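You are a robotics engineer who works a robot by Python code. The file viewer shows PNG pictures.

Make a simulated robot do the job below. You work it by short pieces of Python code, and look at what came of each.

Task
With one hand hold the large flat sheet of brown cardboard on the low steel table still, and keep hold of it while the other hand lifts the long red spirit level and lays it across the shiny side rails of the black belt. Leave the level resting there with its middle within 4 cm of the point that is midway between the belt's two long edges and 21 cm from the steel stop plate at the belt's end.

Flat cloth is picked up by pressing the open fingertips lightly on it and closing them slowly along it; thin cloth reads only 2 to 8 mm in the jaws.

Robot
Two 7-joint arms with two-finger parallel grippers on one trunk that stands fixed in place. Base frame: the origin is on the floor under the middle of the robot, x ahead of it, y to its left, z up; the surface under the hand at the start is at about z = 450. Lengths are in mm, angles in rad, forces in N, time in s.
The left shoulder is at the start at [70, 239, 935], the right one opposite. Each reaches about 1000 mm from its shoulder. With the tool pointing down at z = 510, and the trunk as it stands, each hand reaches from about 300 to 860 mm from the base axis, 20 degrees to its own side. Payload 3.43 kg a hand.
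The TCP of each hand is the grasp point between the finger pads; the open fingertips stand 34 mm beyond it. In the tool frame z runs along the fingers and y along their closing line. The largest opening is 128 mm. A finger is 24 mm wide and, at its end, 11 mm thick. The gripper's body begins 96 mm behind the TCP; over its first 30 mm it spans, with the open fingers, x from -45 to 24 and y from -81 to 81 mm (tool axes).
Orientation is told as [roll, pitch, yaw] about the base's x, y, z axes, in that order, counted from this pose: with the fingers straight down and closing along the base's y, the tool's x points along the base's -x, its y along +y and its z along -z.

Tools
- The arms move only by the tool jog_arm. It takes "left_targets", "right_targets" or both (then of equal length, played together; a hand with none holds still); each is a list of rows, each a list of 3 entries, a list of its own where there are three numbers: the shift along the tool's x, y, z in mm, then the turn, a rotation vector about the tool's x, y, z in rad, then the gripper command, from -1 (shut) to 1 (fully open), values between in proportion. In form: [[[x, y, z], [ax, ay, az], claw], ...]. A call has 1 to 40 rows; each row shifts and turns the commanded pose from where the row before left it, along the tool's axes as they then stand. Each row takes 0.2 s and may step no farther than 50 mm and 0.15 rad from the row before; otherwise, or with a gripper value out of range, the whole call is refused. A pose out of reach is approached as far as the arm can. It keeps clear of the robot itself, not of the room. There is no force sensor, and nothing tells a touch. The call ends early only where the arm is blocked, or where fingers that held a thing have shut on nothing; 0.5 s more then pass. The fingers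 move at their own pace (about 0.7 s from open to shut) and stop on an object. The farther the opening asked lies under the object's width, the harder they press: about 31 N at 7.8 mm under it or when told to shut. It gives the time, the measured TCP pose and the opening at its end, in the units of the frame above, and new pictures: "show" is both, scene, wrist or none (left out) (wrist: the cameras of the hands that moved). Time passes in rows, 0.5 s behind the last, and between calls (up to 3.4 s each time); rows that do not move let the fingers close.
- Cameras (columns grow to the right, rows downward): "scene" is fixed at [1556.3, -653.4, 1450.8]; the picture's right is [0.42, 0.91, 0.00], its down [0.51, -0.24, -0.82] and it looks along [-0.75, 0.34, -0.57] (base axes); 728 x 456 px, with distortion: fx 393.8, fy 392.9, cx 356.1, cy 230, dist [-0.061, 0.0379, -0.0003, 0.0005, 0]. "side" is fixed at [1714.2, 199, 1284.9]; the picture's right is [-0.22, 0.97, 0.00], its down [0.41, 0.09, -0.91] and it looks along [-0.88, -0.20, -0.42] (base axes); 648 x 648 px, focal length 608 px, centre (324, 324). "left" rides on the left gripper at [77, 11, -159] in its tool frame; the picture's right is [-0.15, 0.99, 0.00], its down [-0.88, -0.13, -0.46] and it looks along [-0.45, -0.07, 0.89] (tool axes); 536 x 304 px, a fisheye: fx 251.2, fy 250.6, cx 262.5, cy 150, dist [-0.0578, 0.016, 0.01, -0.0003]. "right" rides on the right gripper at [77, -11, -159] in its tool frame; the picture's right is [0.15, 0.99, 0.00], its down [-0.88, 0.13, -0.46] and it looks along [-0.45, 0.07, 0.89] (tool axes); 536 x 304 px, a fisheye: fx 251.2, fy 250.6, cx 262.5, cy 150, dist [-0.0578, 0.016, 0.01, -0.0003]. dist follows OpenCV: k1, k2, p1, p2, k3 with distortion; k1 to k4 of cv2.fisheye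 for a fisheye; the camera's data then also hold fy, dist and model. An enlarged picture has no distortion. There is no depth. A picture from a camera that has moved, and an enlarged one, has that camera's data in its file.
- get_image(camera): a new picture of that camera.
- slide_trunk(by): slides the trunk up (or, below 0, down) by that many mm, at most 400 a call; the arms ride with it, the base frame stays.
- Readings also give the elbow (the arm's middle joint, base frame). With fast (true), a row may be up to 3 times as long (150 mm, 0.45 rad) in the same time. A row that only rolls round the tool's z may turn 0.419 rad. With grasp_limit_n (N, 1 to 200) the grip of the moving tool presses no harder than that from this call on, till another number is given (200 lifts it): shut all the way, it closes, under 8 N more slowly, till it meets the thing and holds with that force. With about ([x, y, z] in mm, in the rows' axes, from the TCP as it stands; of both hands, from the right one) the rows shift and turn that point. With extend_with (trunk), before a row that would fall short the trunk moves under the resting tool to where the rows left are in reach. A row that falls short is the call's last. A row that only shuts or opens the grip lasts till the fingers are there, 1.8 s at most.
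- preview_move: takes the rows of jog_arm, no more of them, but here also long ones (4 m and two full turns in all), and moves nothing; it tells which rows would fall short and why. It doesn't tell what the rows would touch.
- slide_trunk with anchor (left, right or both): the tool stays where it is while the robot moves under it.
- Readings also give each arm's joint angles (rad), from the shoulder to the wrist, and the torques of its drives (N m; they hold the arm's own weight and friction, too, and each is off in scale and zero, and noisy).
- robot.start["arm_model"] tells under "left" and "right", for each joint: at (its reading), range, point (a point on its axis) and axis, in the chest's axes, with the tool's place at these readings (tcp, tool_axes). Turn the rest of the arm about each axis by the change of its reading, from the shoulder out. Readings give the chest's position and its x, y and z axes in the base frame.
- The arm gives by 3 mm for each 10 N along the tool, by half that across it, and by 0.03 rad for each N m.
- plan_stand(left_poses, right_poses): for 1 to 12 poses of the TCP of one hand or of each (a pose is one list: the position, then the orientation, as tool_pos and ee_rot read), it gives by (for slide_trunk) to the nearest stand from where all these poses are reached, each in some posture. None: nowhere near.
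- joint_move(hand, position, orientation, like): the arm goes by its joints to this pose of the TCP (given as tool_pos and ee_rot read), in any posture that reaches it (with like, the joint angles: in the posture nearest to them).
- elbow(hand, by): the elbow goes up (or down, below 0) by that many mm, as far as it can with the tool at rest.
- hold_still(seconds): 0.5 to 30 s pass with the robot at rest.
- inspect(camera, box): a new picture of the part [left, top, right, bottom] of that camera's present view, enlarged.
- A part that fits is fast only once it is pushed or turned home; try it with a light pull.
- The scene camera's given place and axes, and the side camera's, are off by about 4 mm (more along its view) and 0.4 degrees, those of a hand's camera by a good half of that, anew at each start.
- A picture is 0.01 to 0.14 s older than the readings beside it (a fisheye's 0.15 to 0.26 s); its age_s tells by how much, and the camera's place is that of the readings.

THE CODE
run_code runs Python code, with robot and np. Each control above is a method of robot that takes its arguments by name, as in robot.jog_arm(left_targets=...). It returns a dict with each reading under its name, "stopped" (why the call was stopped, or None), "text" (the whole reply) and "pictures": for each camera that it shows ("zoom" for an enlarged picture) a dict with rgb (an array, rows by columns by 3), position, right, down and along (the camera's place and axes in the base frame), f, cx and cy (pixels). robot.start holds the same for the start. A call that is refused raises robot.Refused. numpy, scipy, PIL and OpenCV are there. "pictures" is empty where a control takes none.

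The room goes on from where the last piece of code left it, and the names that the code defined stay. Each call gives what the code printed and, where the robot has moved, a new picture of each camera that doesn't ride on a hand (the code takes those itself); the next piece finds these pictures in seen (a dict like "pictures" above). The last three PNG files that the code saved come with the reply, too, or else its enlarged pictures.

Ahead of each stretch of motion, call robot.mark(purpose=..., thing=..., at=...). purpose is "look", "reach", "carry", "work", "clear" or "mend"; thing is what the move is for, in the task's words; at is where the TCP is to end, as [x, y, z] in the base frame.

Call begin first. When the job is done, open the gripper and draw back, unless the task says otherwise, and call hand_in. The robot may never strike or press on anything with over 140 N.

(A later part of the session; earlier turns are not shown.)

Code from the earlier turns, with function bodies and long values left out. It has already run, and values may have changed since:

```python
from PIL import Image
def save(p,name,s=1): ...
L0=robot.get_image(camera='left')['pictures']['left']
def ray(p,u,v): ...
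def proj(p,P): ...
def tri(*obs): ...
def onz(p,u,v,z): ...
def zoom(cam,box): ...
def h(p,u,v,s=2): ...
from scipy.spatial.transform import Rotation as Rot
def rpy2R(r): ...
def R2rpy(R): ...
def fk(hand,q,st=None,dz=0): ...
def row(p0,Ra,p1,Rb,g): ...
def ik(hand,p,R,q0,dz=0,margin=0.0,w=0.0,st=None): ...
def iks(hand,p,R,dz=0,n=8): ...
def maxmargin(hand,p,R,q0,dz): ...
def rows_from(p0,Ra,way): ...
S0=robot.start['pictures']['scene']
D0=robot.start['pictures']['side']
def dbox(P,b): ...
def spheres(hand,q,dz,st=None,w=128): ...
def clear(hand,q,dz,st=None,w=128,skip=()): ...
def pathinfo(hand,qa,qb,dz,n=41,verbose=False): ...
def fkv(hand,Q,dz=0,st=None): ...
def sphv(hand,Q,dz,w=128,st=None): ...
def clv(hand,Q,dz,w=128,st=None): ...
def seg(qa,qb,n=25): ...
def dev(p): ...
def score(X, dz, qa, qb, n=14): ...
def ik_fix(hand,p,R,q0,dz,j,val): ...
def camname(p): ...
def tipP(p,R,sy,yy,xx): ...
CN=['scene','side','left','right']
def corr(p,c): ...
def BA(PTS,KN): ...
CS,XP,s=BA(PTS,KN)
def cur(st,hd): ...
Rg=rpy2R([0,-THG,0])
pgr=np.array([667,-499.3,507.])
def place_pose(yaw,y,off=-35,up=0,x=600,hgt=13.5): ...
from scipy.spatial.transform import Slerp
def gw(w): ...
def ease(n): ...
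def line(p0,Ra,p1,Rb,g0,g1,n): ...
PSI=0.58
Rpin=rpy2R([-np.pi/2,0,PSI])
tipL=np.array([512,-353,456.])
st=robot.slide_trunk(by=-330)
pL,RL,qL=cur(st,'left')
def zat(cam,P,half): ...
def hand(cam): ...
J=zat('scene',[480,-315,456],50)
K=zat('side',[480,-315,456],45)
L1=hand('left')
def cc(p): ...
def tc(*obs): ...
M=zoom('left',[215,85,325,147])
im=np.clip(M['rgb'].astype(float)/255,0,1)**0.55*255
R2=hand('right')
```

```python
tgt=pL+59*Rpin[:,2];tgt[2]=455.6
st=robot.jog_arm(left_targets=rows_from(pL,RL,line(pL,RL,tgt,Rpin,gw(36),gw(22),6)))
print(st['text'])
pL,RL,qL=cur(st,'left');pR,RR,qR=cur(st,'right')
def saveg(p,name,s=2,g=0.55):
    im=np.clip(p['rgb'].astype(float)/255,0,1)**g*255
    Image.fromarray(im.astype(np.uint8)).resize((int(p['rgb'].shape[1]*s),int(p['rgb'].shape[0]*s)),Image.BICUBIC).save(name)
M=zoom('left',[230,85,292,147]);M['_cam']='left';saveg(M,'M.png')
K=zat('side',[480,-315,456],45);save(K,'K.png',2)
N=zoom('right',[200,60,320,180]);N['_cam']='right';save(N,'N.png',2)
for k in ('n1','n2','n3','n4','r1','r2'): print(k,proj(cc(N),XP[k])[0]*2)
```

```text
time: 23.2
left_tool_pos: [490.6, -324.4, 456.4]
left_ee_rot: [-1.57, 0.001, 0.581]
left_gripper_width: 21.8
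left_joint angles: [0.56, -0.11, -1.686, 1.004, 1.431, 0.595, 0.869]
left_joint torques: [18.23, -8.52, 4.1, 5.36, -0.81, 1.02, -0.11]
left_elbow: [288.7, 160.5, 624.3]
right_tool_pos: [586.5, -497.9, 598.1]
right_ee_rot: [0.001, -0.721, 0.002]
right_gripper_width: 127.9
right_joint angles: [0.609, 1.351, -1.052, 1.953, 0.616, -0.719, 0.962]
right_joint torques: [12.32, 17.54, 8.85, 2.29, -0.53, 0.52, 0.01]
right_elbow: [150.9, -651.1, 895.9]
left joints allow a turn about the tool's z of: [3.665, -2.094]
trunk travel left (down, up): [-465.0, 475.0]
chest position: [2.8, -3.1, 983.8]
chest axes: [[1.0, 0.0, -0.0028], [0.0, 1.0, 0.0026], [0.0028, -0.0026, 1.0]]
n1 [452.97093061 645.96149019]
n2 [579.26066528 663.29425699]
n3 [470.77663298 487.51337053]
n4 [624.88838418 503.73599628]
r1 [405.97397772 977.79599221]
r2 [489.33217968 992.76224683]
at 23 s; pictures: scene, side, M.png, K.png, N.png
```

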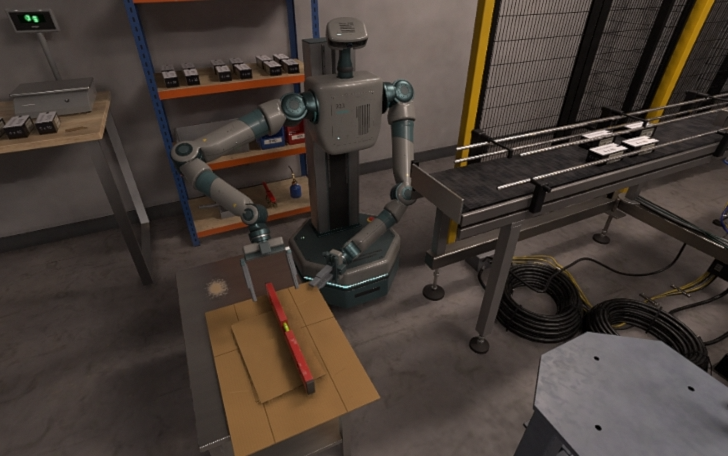

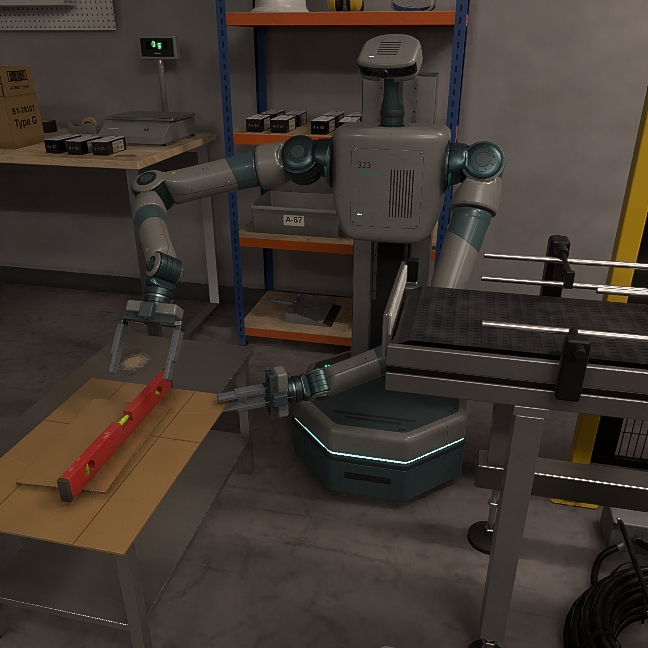

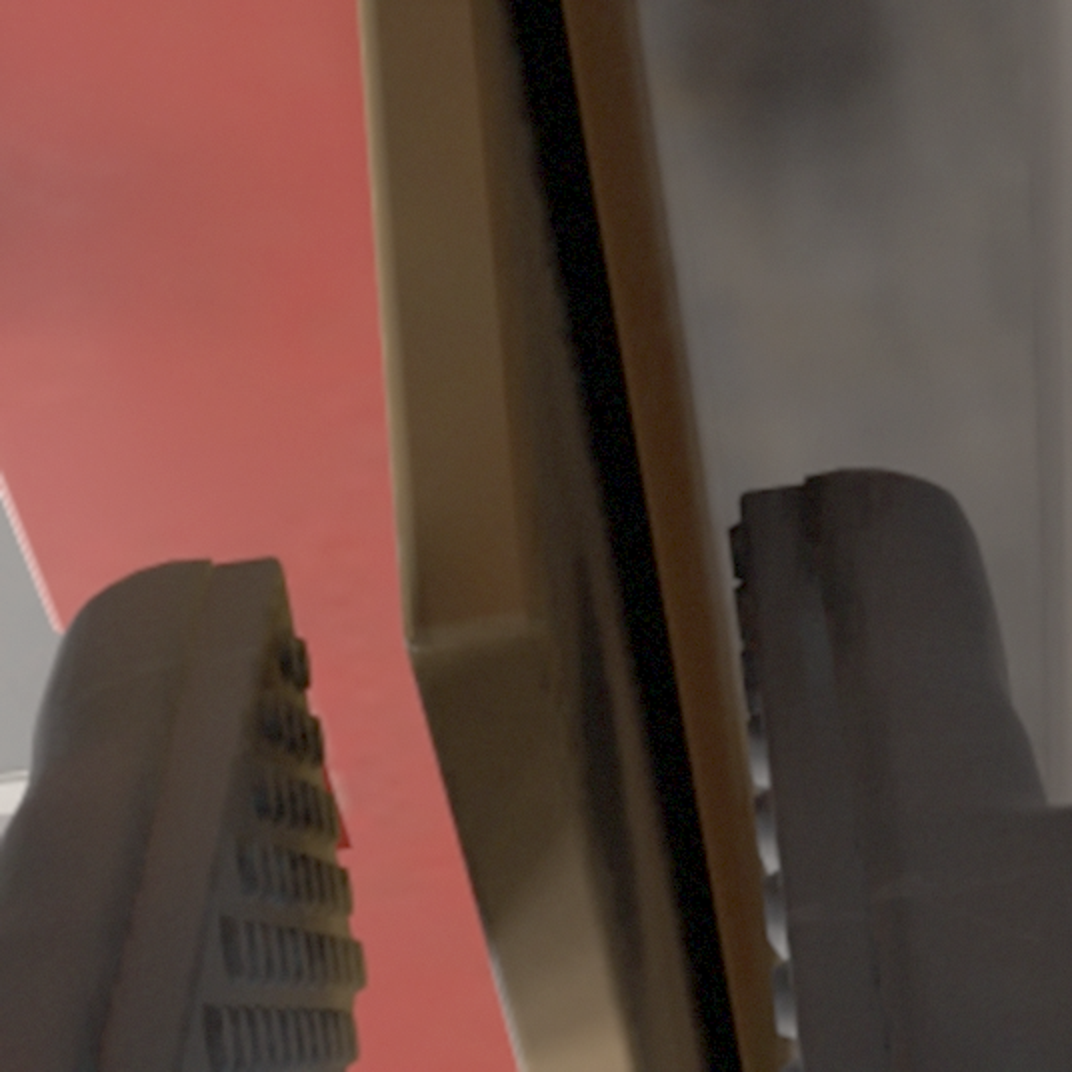

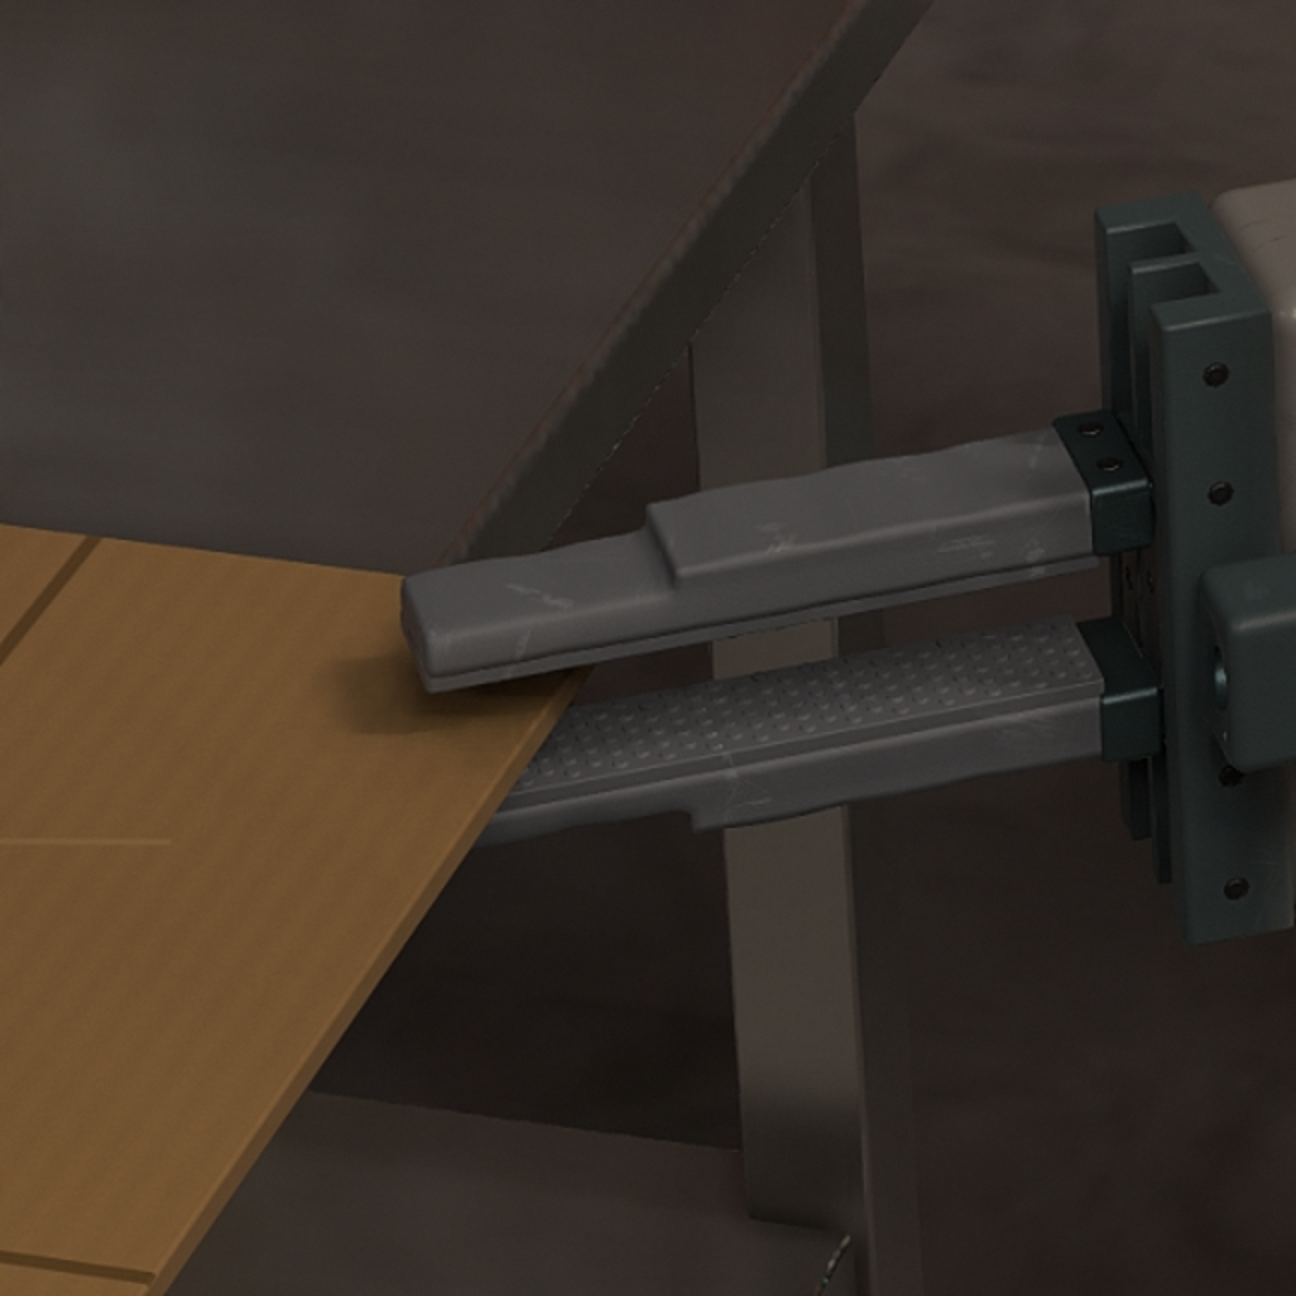

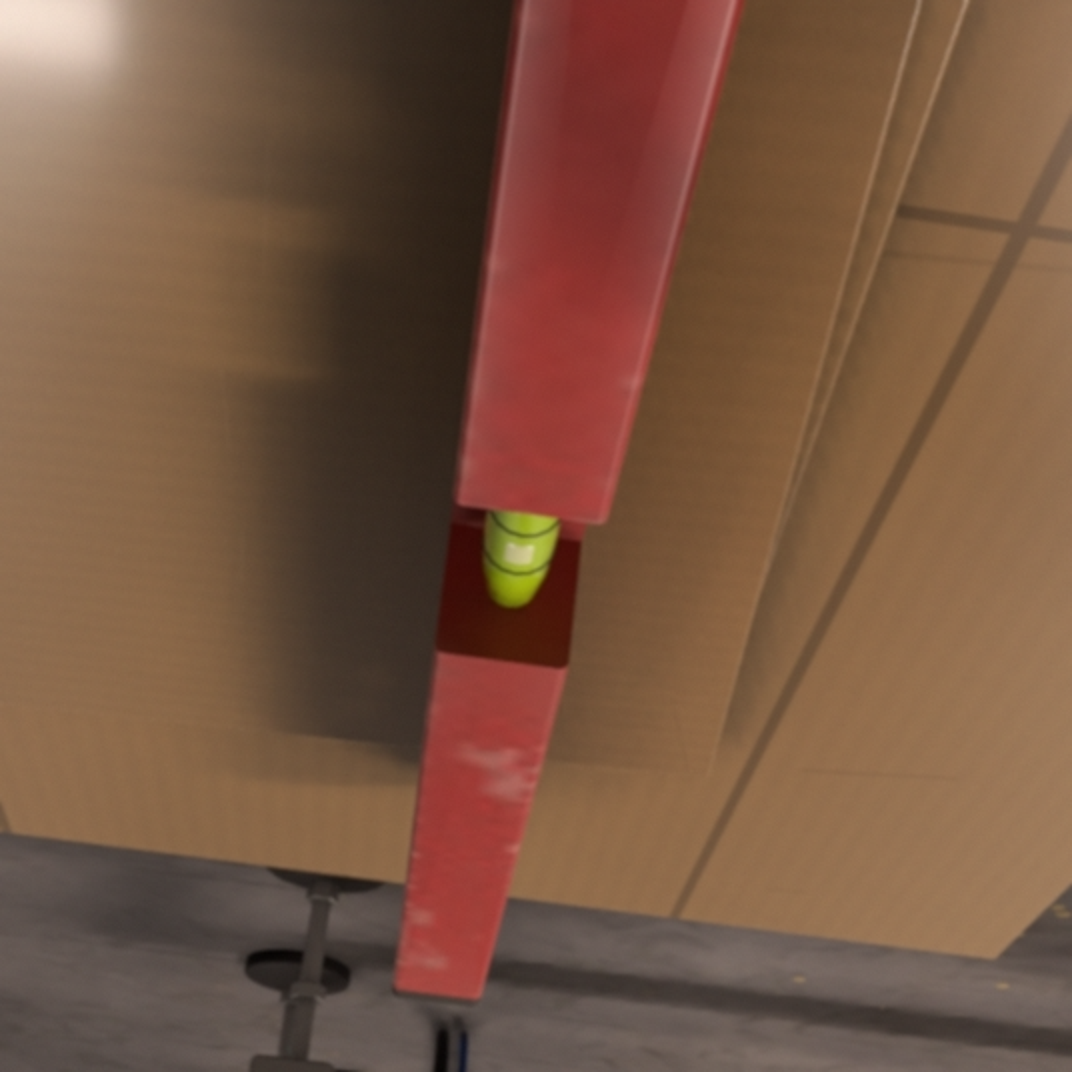

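```python
def align(p,P,u,v):
    p=cc(p);o,d=ray(p,u,v);t=(P-o)/np.linalg.norm(P-o)
    Rr=Rot.from_rotvec(np.cross(d,t)).as_matrix()
    for k in('right','down','along'): p[k]=Rr@p[k]
    return p
Ma=align(M,pL+RL@[11,0,34],509.5/2,525.5/2)
o,d=ray(Ma,468/2,634/2)
s=((XP['s-+']-o)[:2]@d[:2])/(d[:2]@d[:2]);P=o+s*d
print(P,RL.T@(P-pL))
print(robot.preview_move(right_targets=rows_from(pR,RR,[(pgr,Rg,0),(pgr+[0,0,100],Rg,0),(np.array([640,-380,900]),Rg,0),(np.array([610,-100,970]),Rg,0),(*place_pose(0.12,300,up=40),0),(*place_pose(0.12,300),0)]))['text'])
R2=hand('right')
print(proj(cc(R2),[pR+RR@[11,-64,34],pR+RR@[11,64,34]])*2+.5)
Q1=zoom('right',[160,80,370,160]);Q1['_cam']='right';saveg(Q1,'Q1.png',2.5,0.7)
print(proj(cc(Q1),[pR+RR@[11,-64,34],pR+RR@[11,64,34],XP['n3'],XP['n4']])*2.5)
```

```text
[ 471.7639347  -331.42329062  456.81958968] [19.60054856 -0.39643162 -4.46781385]
every row is in reach
[[380.69422158 210.91047982]
 [684.27616237 253.42725427]]
[[ 216.23608688  593.21796036]
 [1126.97790188  721.62213376]
 [ 590.2085743   638.8109302 ]
 [ 697.08020769  650.06080893]]
at 23 s; pictures: scene, side, Q1.png
```

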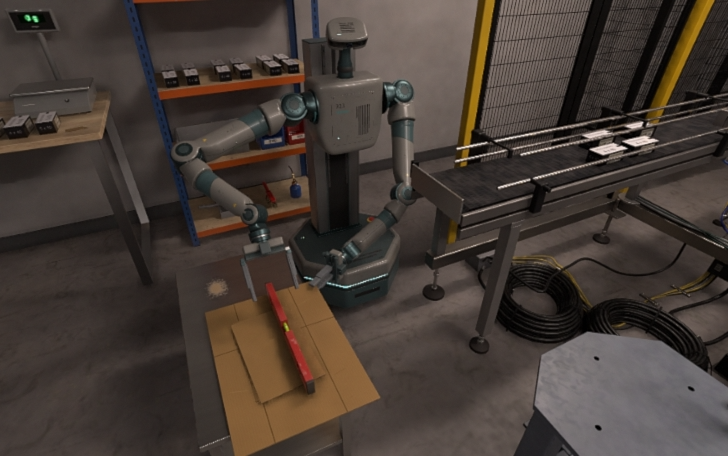

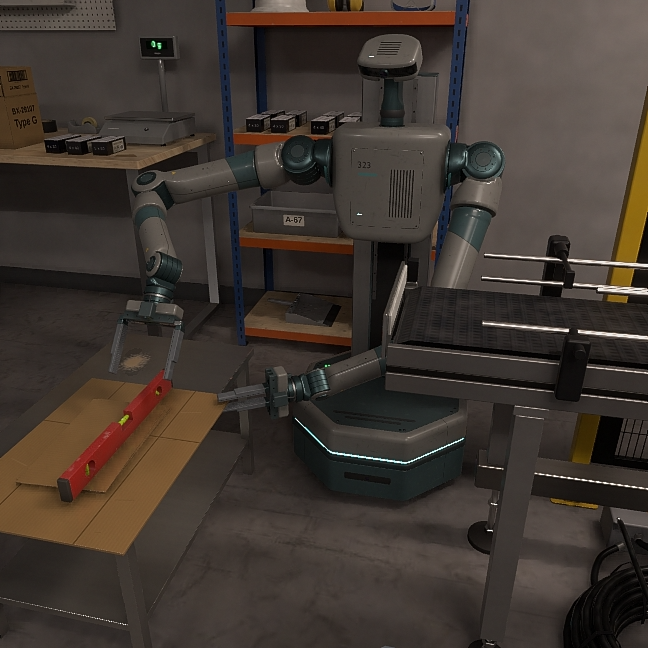

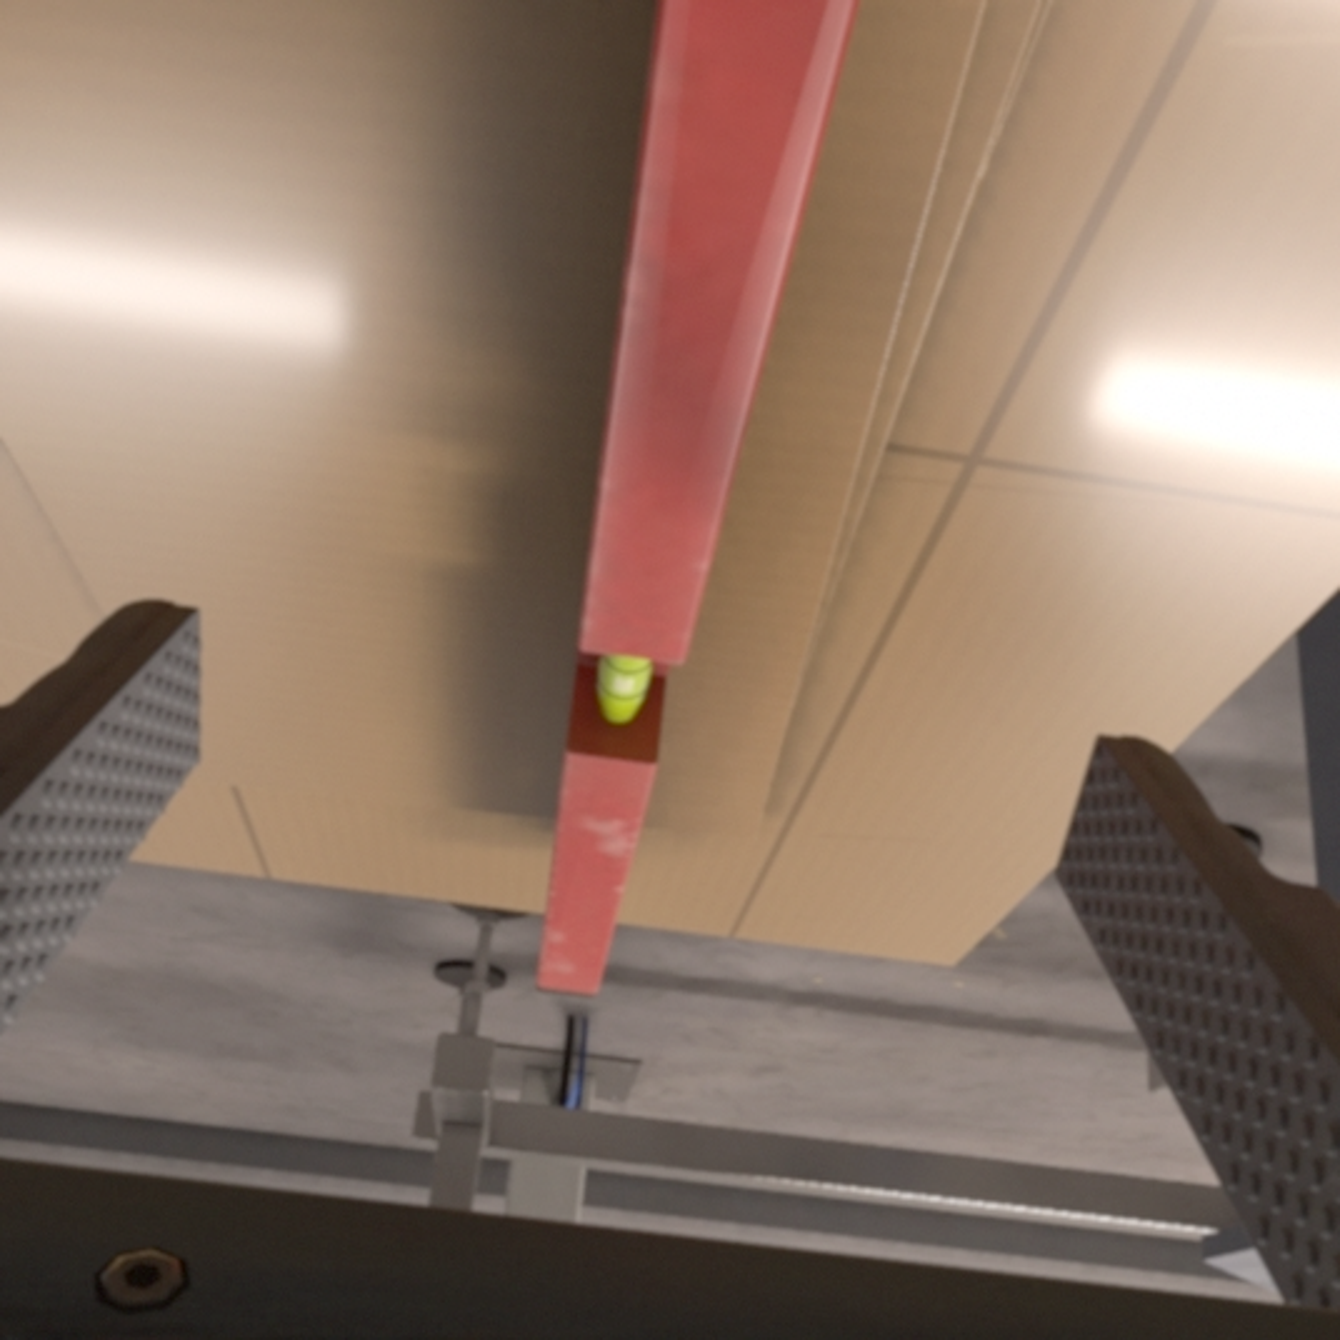

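```python
robot.mark(purpose='work',thing='large flat sheet of brown cardboard',at=(pL+[0,0,0.8]).round(1).tolist())
st=robot.jog_arm(left_targets=[[[0,-0.8,0],[0,0,0],gw(16)],[[0,0,0],[0,0,0],-1]],grasp_limit_n=20)
print(st['text'])
pL,RL,qL=cur(st,'left');pR,RR,qR=cur(st,'right')
M=zoom('left',[215,60,325,170]);M['_cam']='left';saveg(M,'M.png')
K=zat('side',[480,-315,456],45);save(K,'K.png',1.5)
Z2b=zoom('side',[0,330,260,590]);save(Z2b,'Z2b.png',1)
Qa=align(Q1,pR*0+np.array([586.5,-497.9,598.1])+rpy2R([0.001,-0.721,0.002])@[11,-64,34],198/2.5,608/2.5)
Qb=align(Q1,np.array([586.5,-497.9,598.1])+rpy2R([0.001,-0.721,0.002])@[11,64,34],1099/2.5,737/2.5)
for Qx in (Qa,Qb,cc(Q1)): print(onz(Qx,632/2.5,658/2.5,519),onz(Qx,612/2.5,757/2.5,519),onz(Qx,568/2.5,990/2.5,519),onz(Qx,758/2.5,0,519))
```

```text
time: 25.0
left_tool_pos: [490.2, -323.6, 456.9]
left_ee_rot: [-1.567, -0.001, 0.579]
left_gripper_width: 5.5
left_joint angles: [0.56, -0.105, -1.681, 1.014, 1.436, 0.588, 0.857]
left_joint torques: [19.65, -9.51, 5.35, 6.51, -1.0, 1.76, -0.13]
left_elbow: [289.4, 163.7, 625.4]
right_tool_pos: [586.4, -498.0, 598.0]
right_ee_rot: [0.001, -0.721, 0.002]
right_gripper_width: 127.9
right_joint angles: [0.609, 1.351, -1.052, 1.953, 0.616, -0.717, 0.962]
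right_joint torques: [12.34, 17.29, 9.01, 2.2, -0.48, 0.46, 0.06]
right_elbow: [150.9, -651.1, 895.9]
left joints allow a turn about the tool's z of: [3.665, -2.094]
trunk travel left (down, up): [-465.0, 475.0]
chest position: [2.9, -3.2, 983.8]
chest axes: [[1.0, 0.0, -0.0029], [0.0, 1.0, 0.0027], [0.0029, -0.0027, 1.0]]
[ 676.9 -498.4  519. ] [ 722.  -498.2  519. ] [ 905.4 -496.2  519. ] [ 534.4 -499.9  519. ]
[ 676.2 -497.   519. ] [ 721.1 -496.4  519. ] [ 903.5 -492.9  519. ] [ 534.1 -499.6  519. ]
[ 683.1 -501.3  519. ] [ 730.  -501.4  519. ] [ 924.1 -500.6  519. ] [ 536.9 -501.8  519. ]
at 25 s; pictures: scene, side, M.png, K.png, Z2b.png
```

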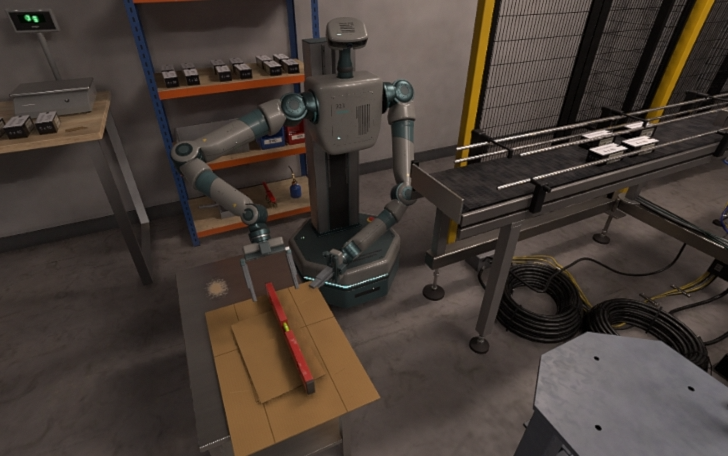

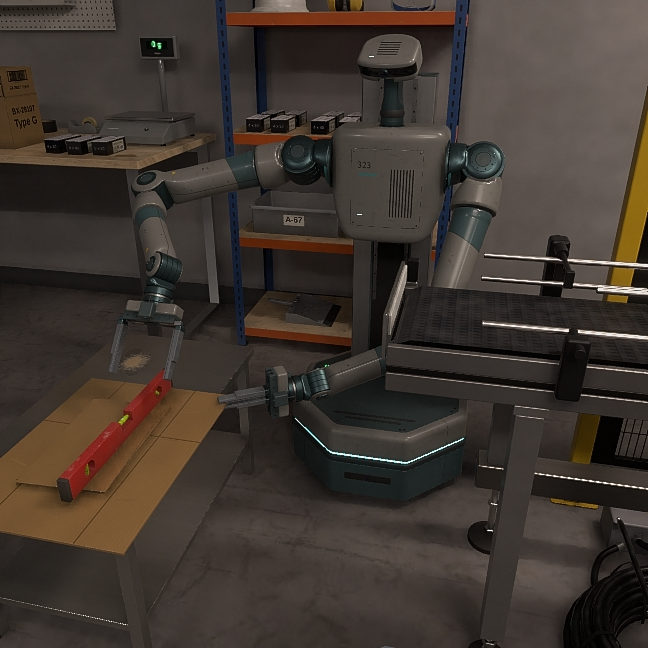

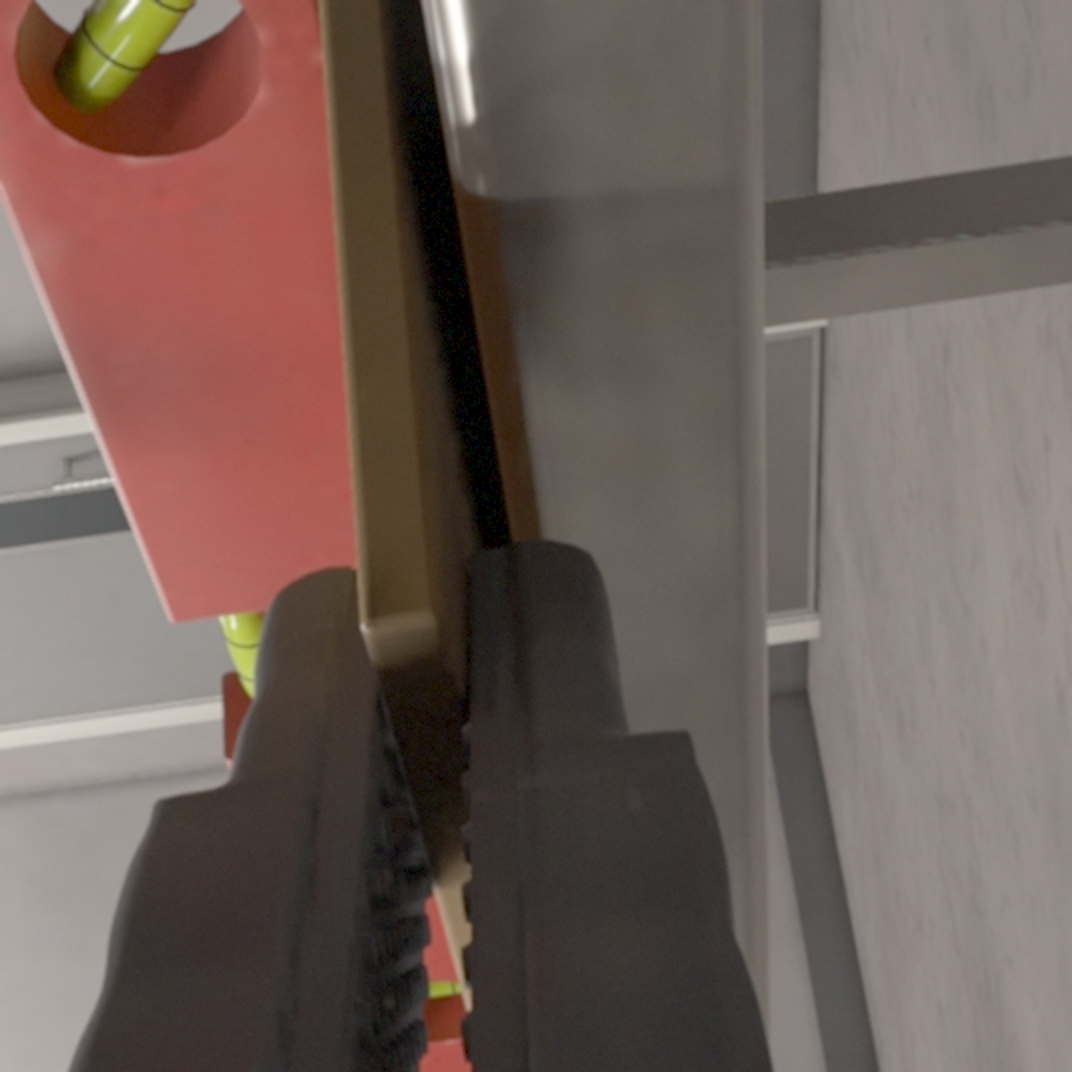

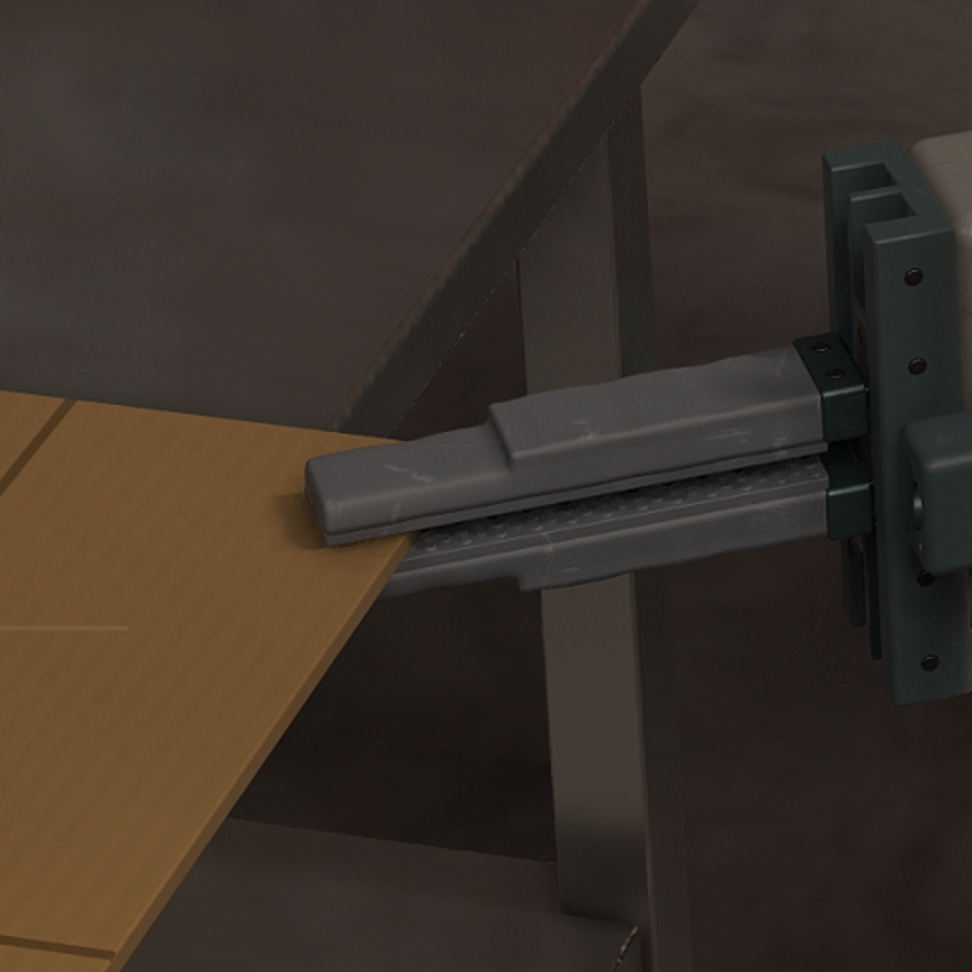

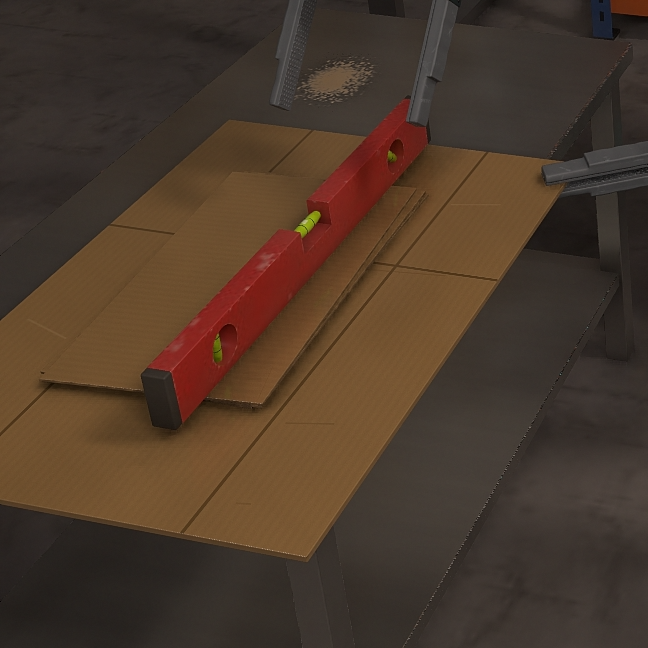

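```python
pgr=np.array([667,-499.3,508.])
robot.mark(purpose='reach',thing='long red spirit level',at=pgr.tolist())
st=robot.jog_arm(right_targets=rows_from(pR,RR,line(pR,RR,pgr,Rg,1,gw(46),8)))
print(st['text'])
pL,RL,qL=cur(st,'left');pR,RR,qR=cur(st,'right')
Q2=zoom('right',[190,50,340,170]);Q2['_cam']='right';saveg(Q2,'Q2.png',2,0.7)
M=zoom('left',[170,40,300,170]);M['_cam']='left';saveg(M,'M.png')
E2=zoom('side',[40,360,190,510]);save(E2,'E2.png',1.5)
```

```text
time: 27.1
left_tool_pos: [490.2, -323.7, 456.9]
left_ee_rot: [-1.567, -0.001, 0.579]
left_gripper_width: 5.5
left_joint angles: [0.56, -0.105, -1.681, 1.014, 1.436, 0.588, 0.855]
left_joint torques: [19.41, -9.36, 5.4, 6.69, -0.92, 1.71, -0.12]
left_elbow: [288.4, 163.1, 623.7]
right_tool_pos: [667.5, -500.7, 507.7]
right_ee_rot: [-0.005, -0.716, 0.004]
right_gripper_width: 46.1
right_joint angles: [0.651, 1.094, -1.089, 1.573, 0.648, -0.618, 0.784]
right_joint torques: [16.53, 15.13, 9.17, 2.6, -0.41, 0.63, 0.08]
right_elbow: [216.6, -608.5, 816.7]
right joints allow a turn about the tool's z of: [5.411, -5.061]
trunk travel left (down, up): [-465.0, 475.0]
chest position: [2.6, -3.0, 984.6]
chest axes: [[1.0, 0.0, -0.0033], [0.0, 1.0, 0.0026], [0.0033, -0.0026, 1.0]]
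at 27 s; pictures: scene, side, Q2.png, M.png, E2.png
```

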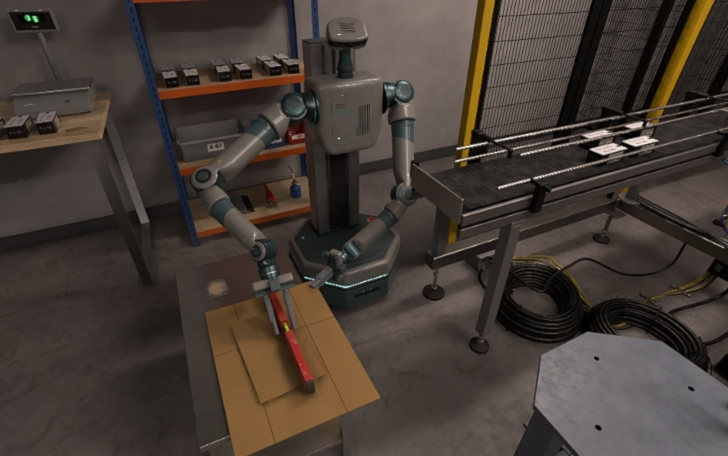

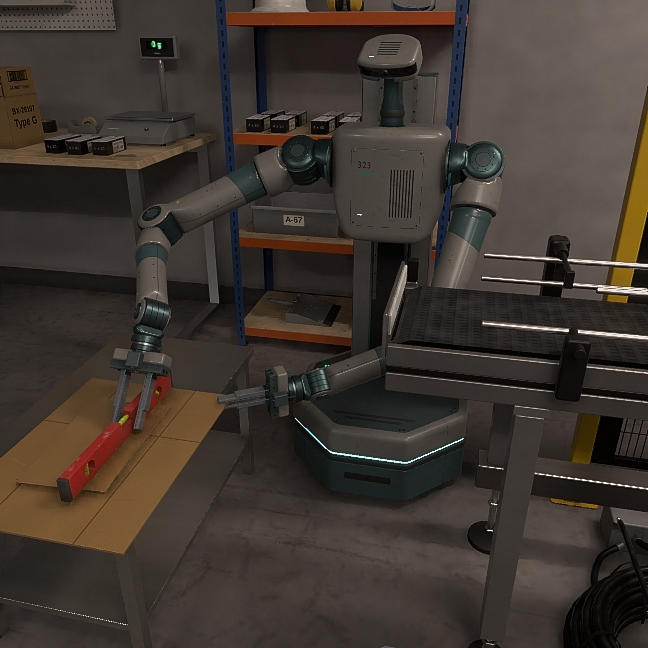

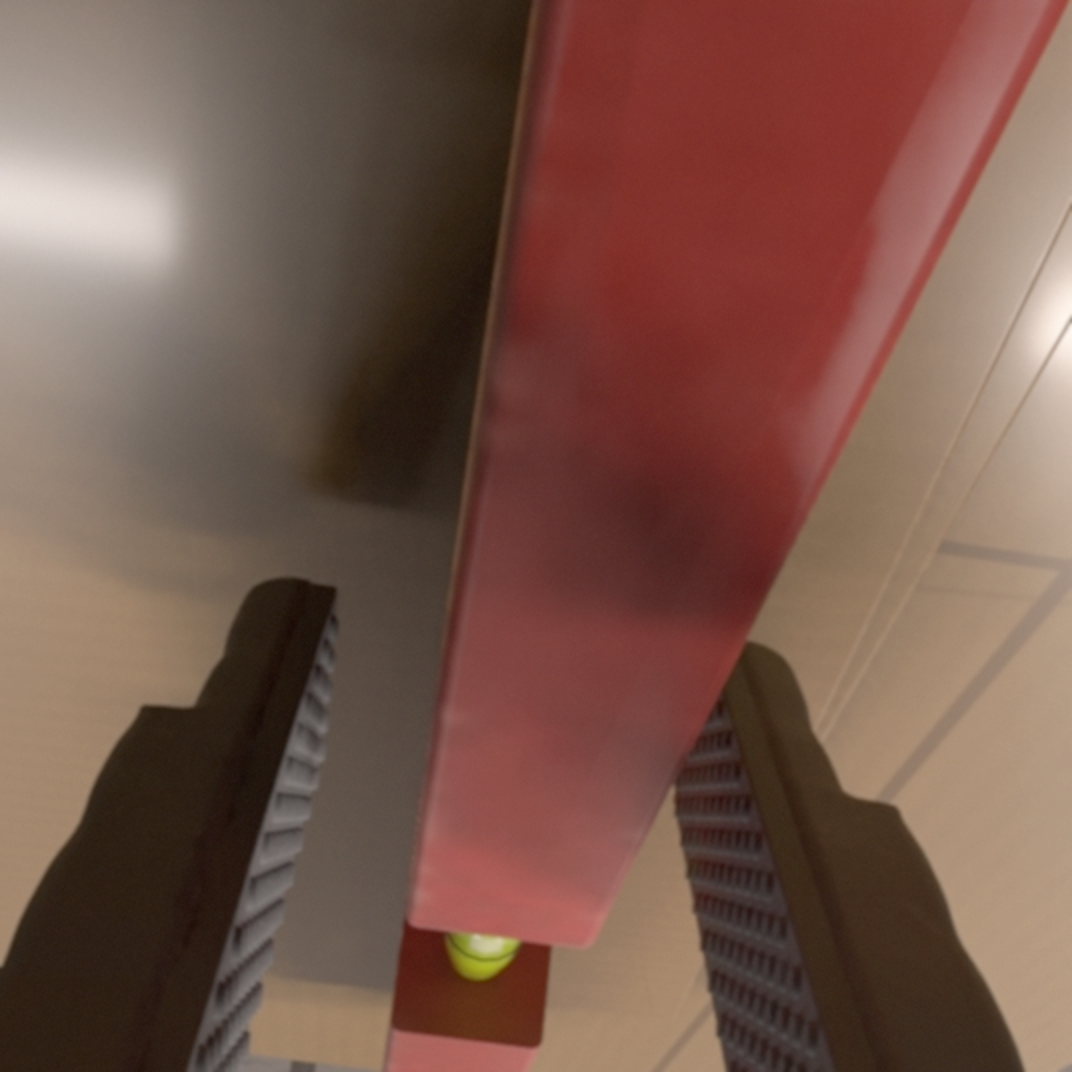

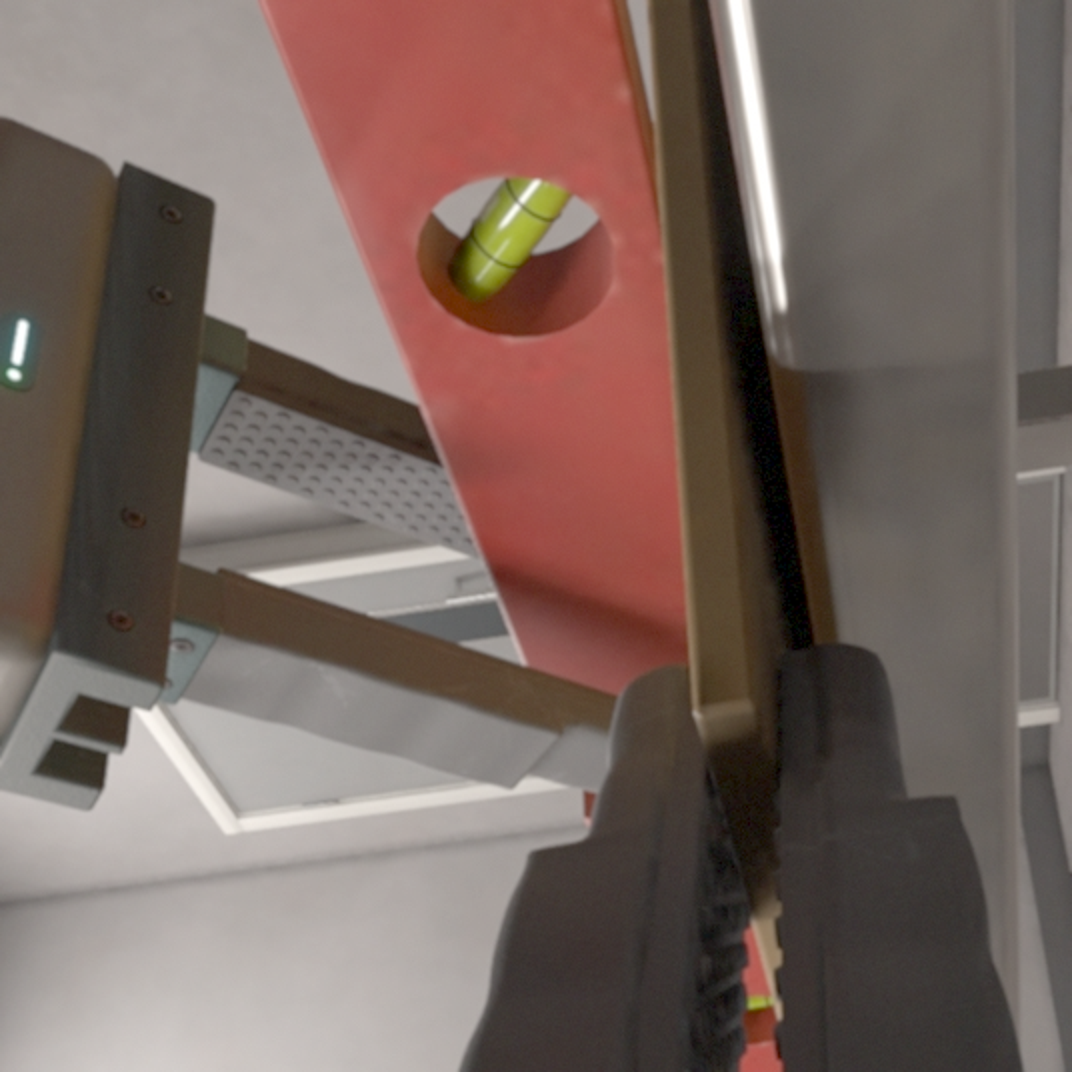

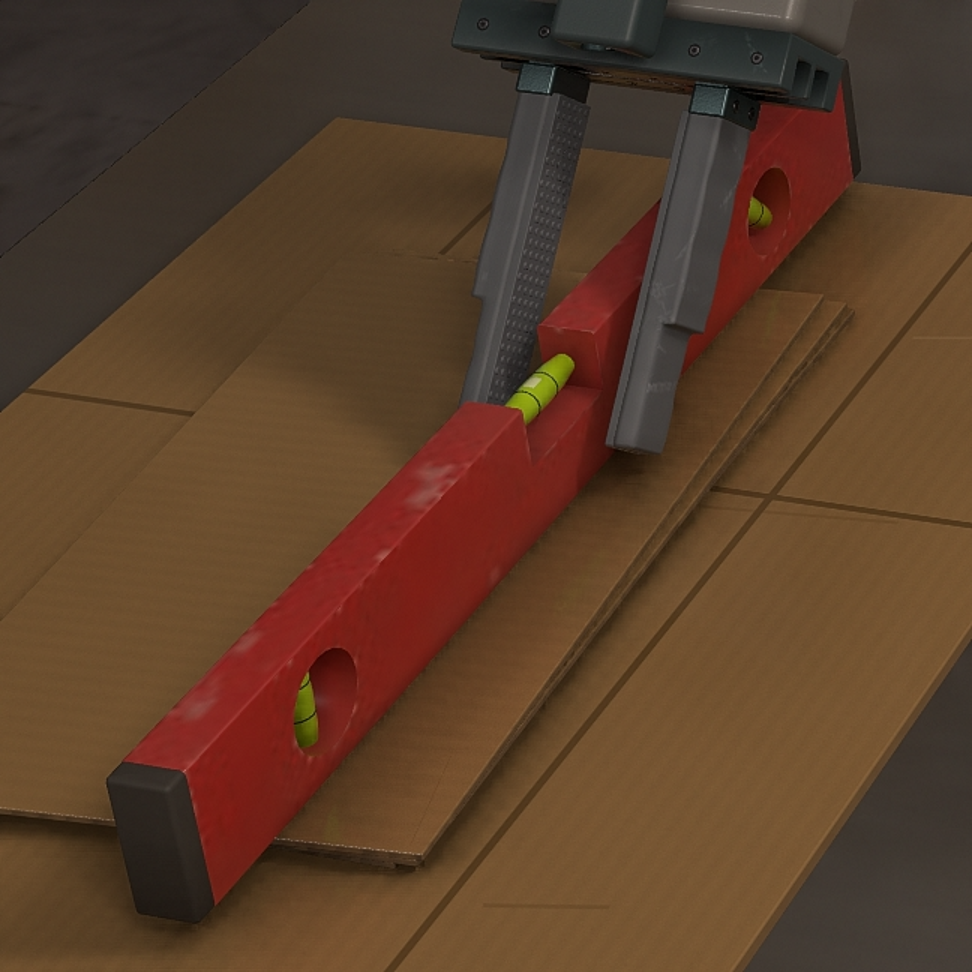

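```python
Qa=align(Q2,pR+RR@[10,-23.05,34],336/2,588/2)
a=onz(Qa,409/2,925/2,519);b=onz(Qa,594/2,947/2,519);c=onz(Qa,540/2,0,519);d=onz(Qa,1068/2,0,519)
print(a,b,c,d)
dy=float(np.clip((a[1]+b[1])/2-pR[1],-2.5,2.5));print('dy',dy)
print('pedestal',tc((S0,541,357),h(L0,640,363)),tc((S0,584,334),h(L0,735,350)))
st=robot.jog_arm(right_targets=[[[0,dy,0],[0,0,0],gw(36)],[[0,0,0],[0,0,0],-1]],grasp_limit_n=200)
print(st['text'])
pR,RR,qR=cur(st,'right');pG,RG=pR.copy(),RR.copy()
if 17<st['right_gripper_width']<25:
    robot.mark(purpose='carry',thing='long red spirit level',at=place_pose(0.12,298)[0].round().tolist())
    st=robot.jog_arm(right_targets=rows_from(pR,RR,line(pR,RR,pR+[0,0,90],RR,-1,-1,6)))
    print(st['text'])
    pL,RL,qL=cur(st,'left');pR,RR,qR=cur(st,'right')
    D3=zat('scene',[702,-499,580],100);E3=zat('side',[702,-499,580],80);save(D3,'D3.png',2);save(E3,'E3.png',2)
```

```text
[ 679.3 -509.6  519. ] [ 678.7 -488.5  519. ] [ 555.3 -510.9  519. ] [ 551.  -489.7  519. ]
dy 1.6499999999999773
pedestal (array([1117.4,  153.3,  490.1]), [0.6, 0.6]) (array([1115.1,  338.4,  497.4]), [1.8, 1.8])
time: 27.8
left_tool_pos: [490.3, -323.6, 457.0]
left_ee_rot: [-1.567, 0.001, 0.579]
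left_gripper_width: 5.5
left_joint angles: [0.56, -0.105, -1.681, 1.016, 1.436, 0.588, 0.859]
left_joint torques: [18.96, -9.61, 5.05, 6.75, -0.98, 1.52, -0.19]
left_elbow: [291.5, 161.9, 627.3]
right_tool_pos: [667.8, -500.1, 507.6]
right_ee_rot: [-0.003, -0.717, 0.0]
right_gripper_width: 22.0
right_joint angles: [0.653, 1.091, -1.089, 1.573, 0.648, -0.623, 0.785]
right_joint torques: [17.17, 14.26, 9.46, 3.58, -0.46, 0.84, 0.1]
right_elbow: [216.7, -604.3, 814.5]
right joints allow a turn about the tool's z of: [5.411, -5.061]
trunk travel left (down, up): [-465.0, 475.0]
chest position: [2.6, -3.1, 984.6]
chest axes: [[1.0, -0.0001, -0.0033], [0.0001, 1.0, 0.0026], [0.0033, -0.0026, 1.0]]
time: 29.7
left_tool_pos: [491.5, -324.4, 456.0]
left_ee_rot: [-1.569, -0.001, 0.58]
left_gripper_width: 5.5
left_joint angles: [0.559, -0.106, -1.679, 1.012, 1.435, 0.59, 0.857]
left_joint torques: [18.5, -8.1, 3.95, 6.13, -0.89, 1.26, -0.14]
left_elbow: [291.3, 160.0, 624.3]
right_tool_pos: [667.3, -499.3, 596.5]
right_ee_rot: [0.0, -0.714, -0.003]
right_gripper_width: 22.0
right_joint angles: [0.773, 1.194, -1.089, 1.731, 0.771, -0.757, 0.759]
right_joint torques: [18.92, 15.79, 12.33, 3.04, -0.85, 1.22, 0.03]
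right_elbow: [210.1, -625.6, 864.7]
right joints allow a turn about the tool's z of: [5.411, -4.538]
trunk travel left (down, up): [-465.0, 475.0]
chest position: [2.9, -3.3, 984.2]
chest axes: [[1.0, 0.0, -0.0036], [0.0, 1.0, 0.0028], [0.0036, -0.0028, 1.0]]
at 30 s; pictures: scene, side, D3.png, E3.png
```

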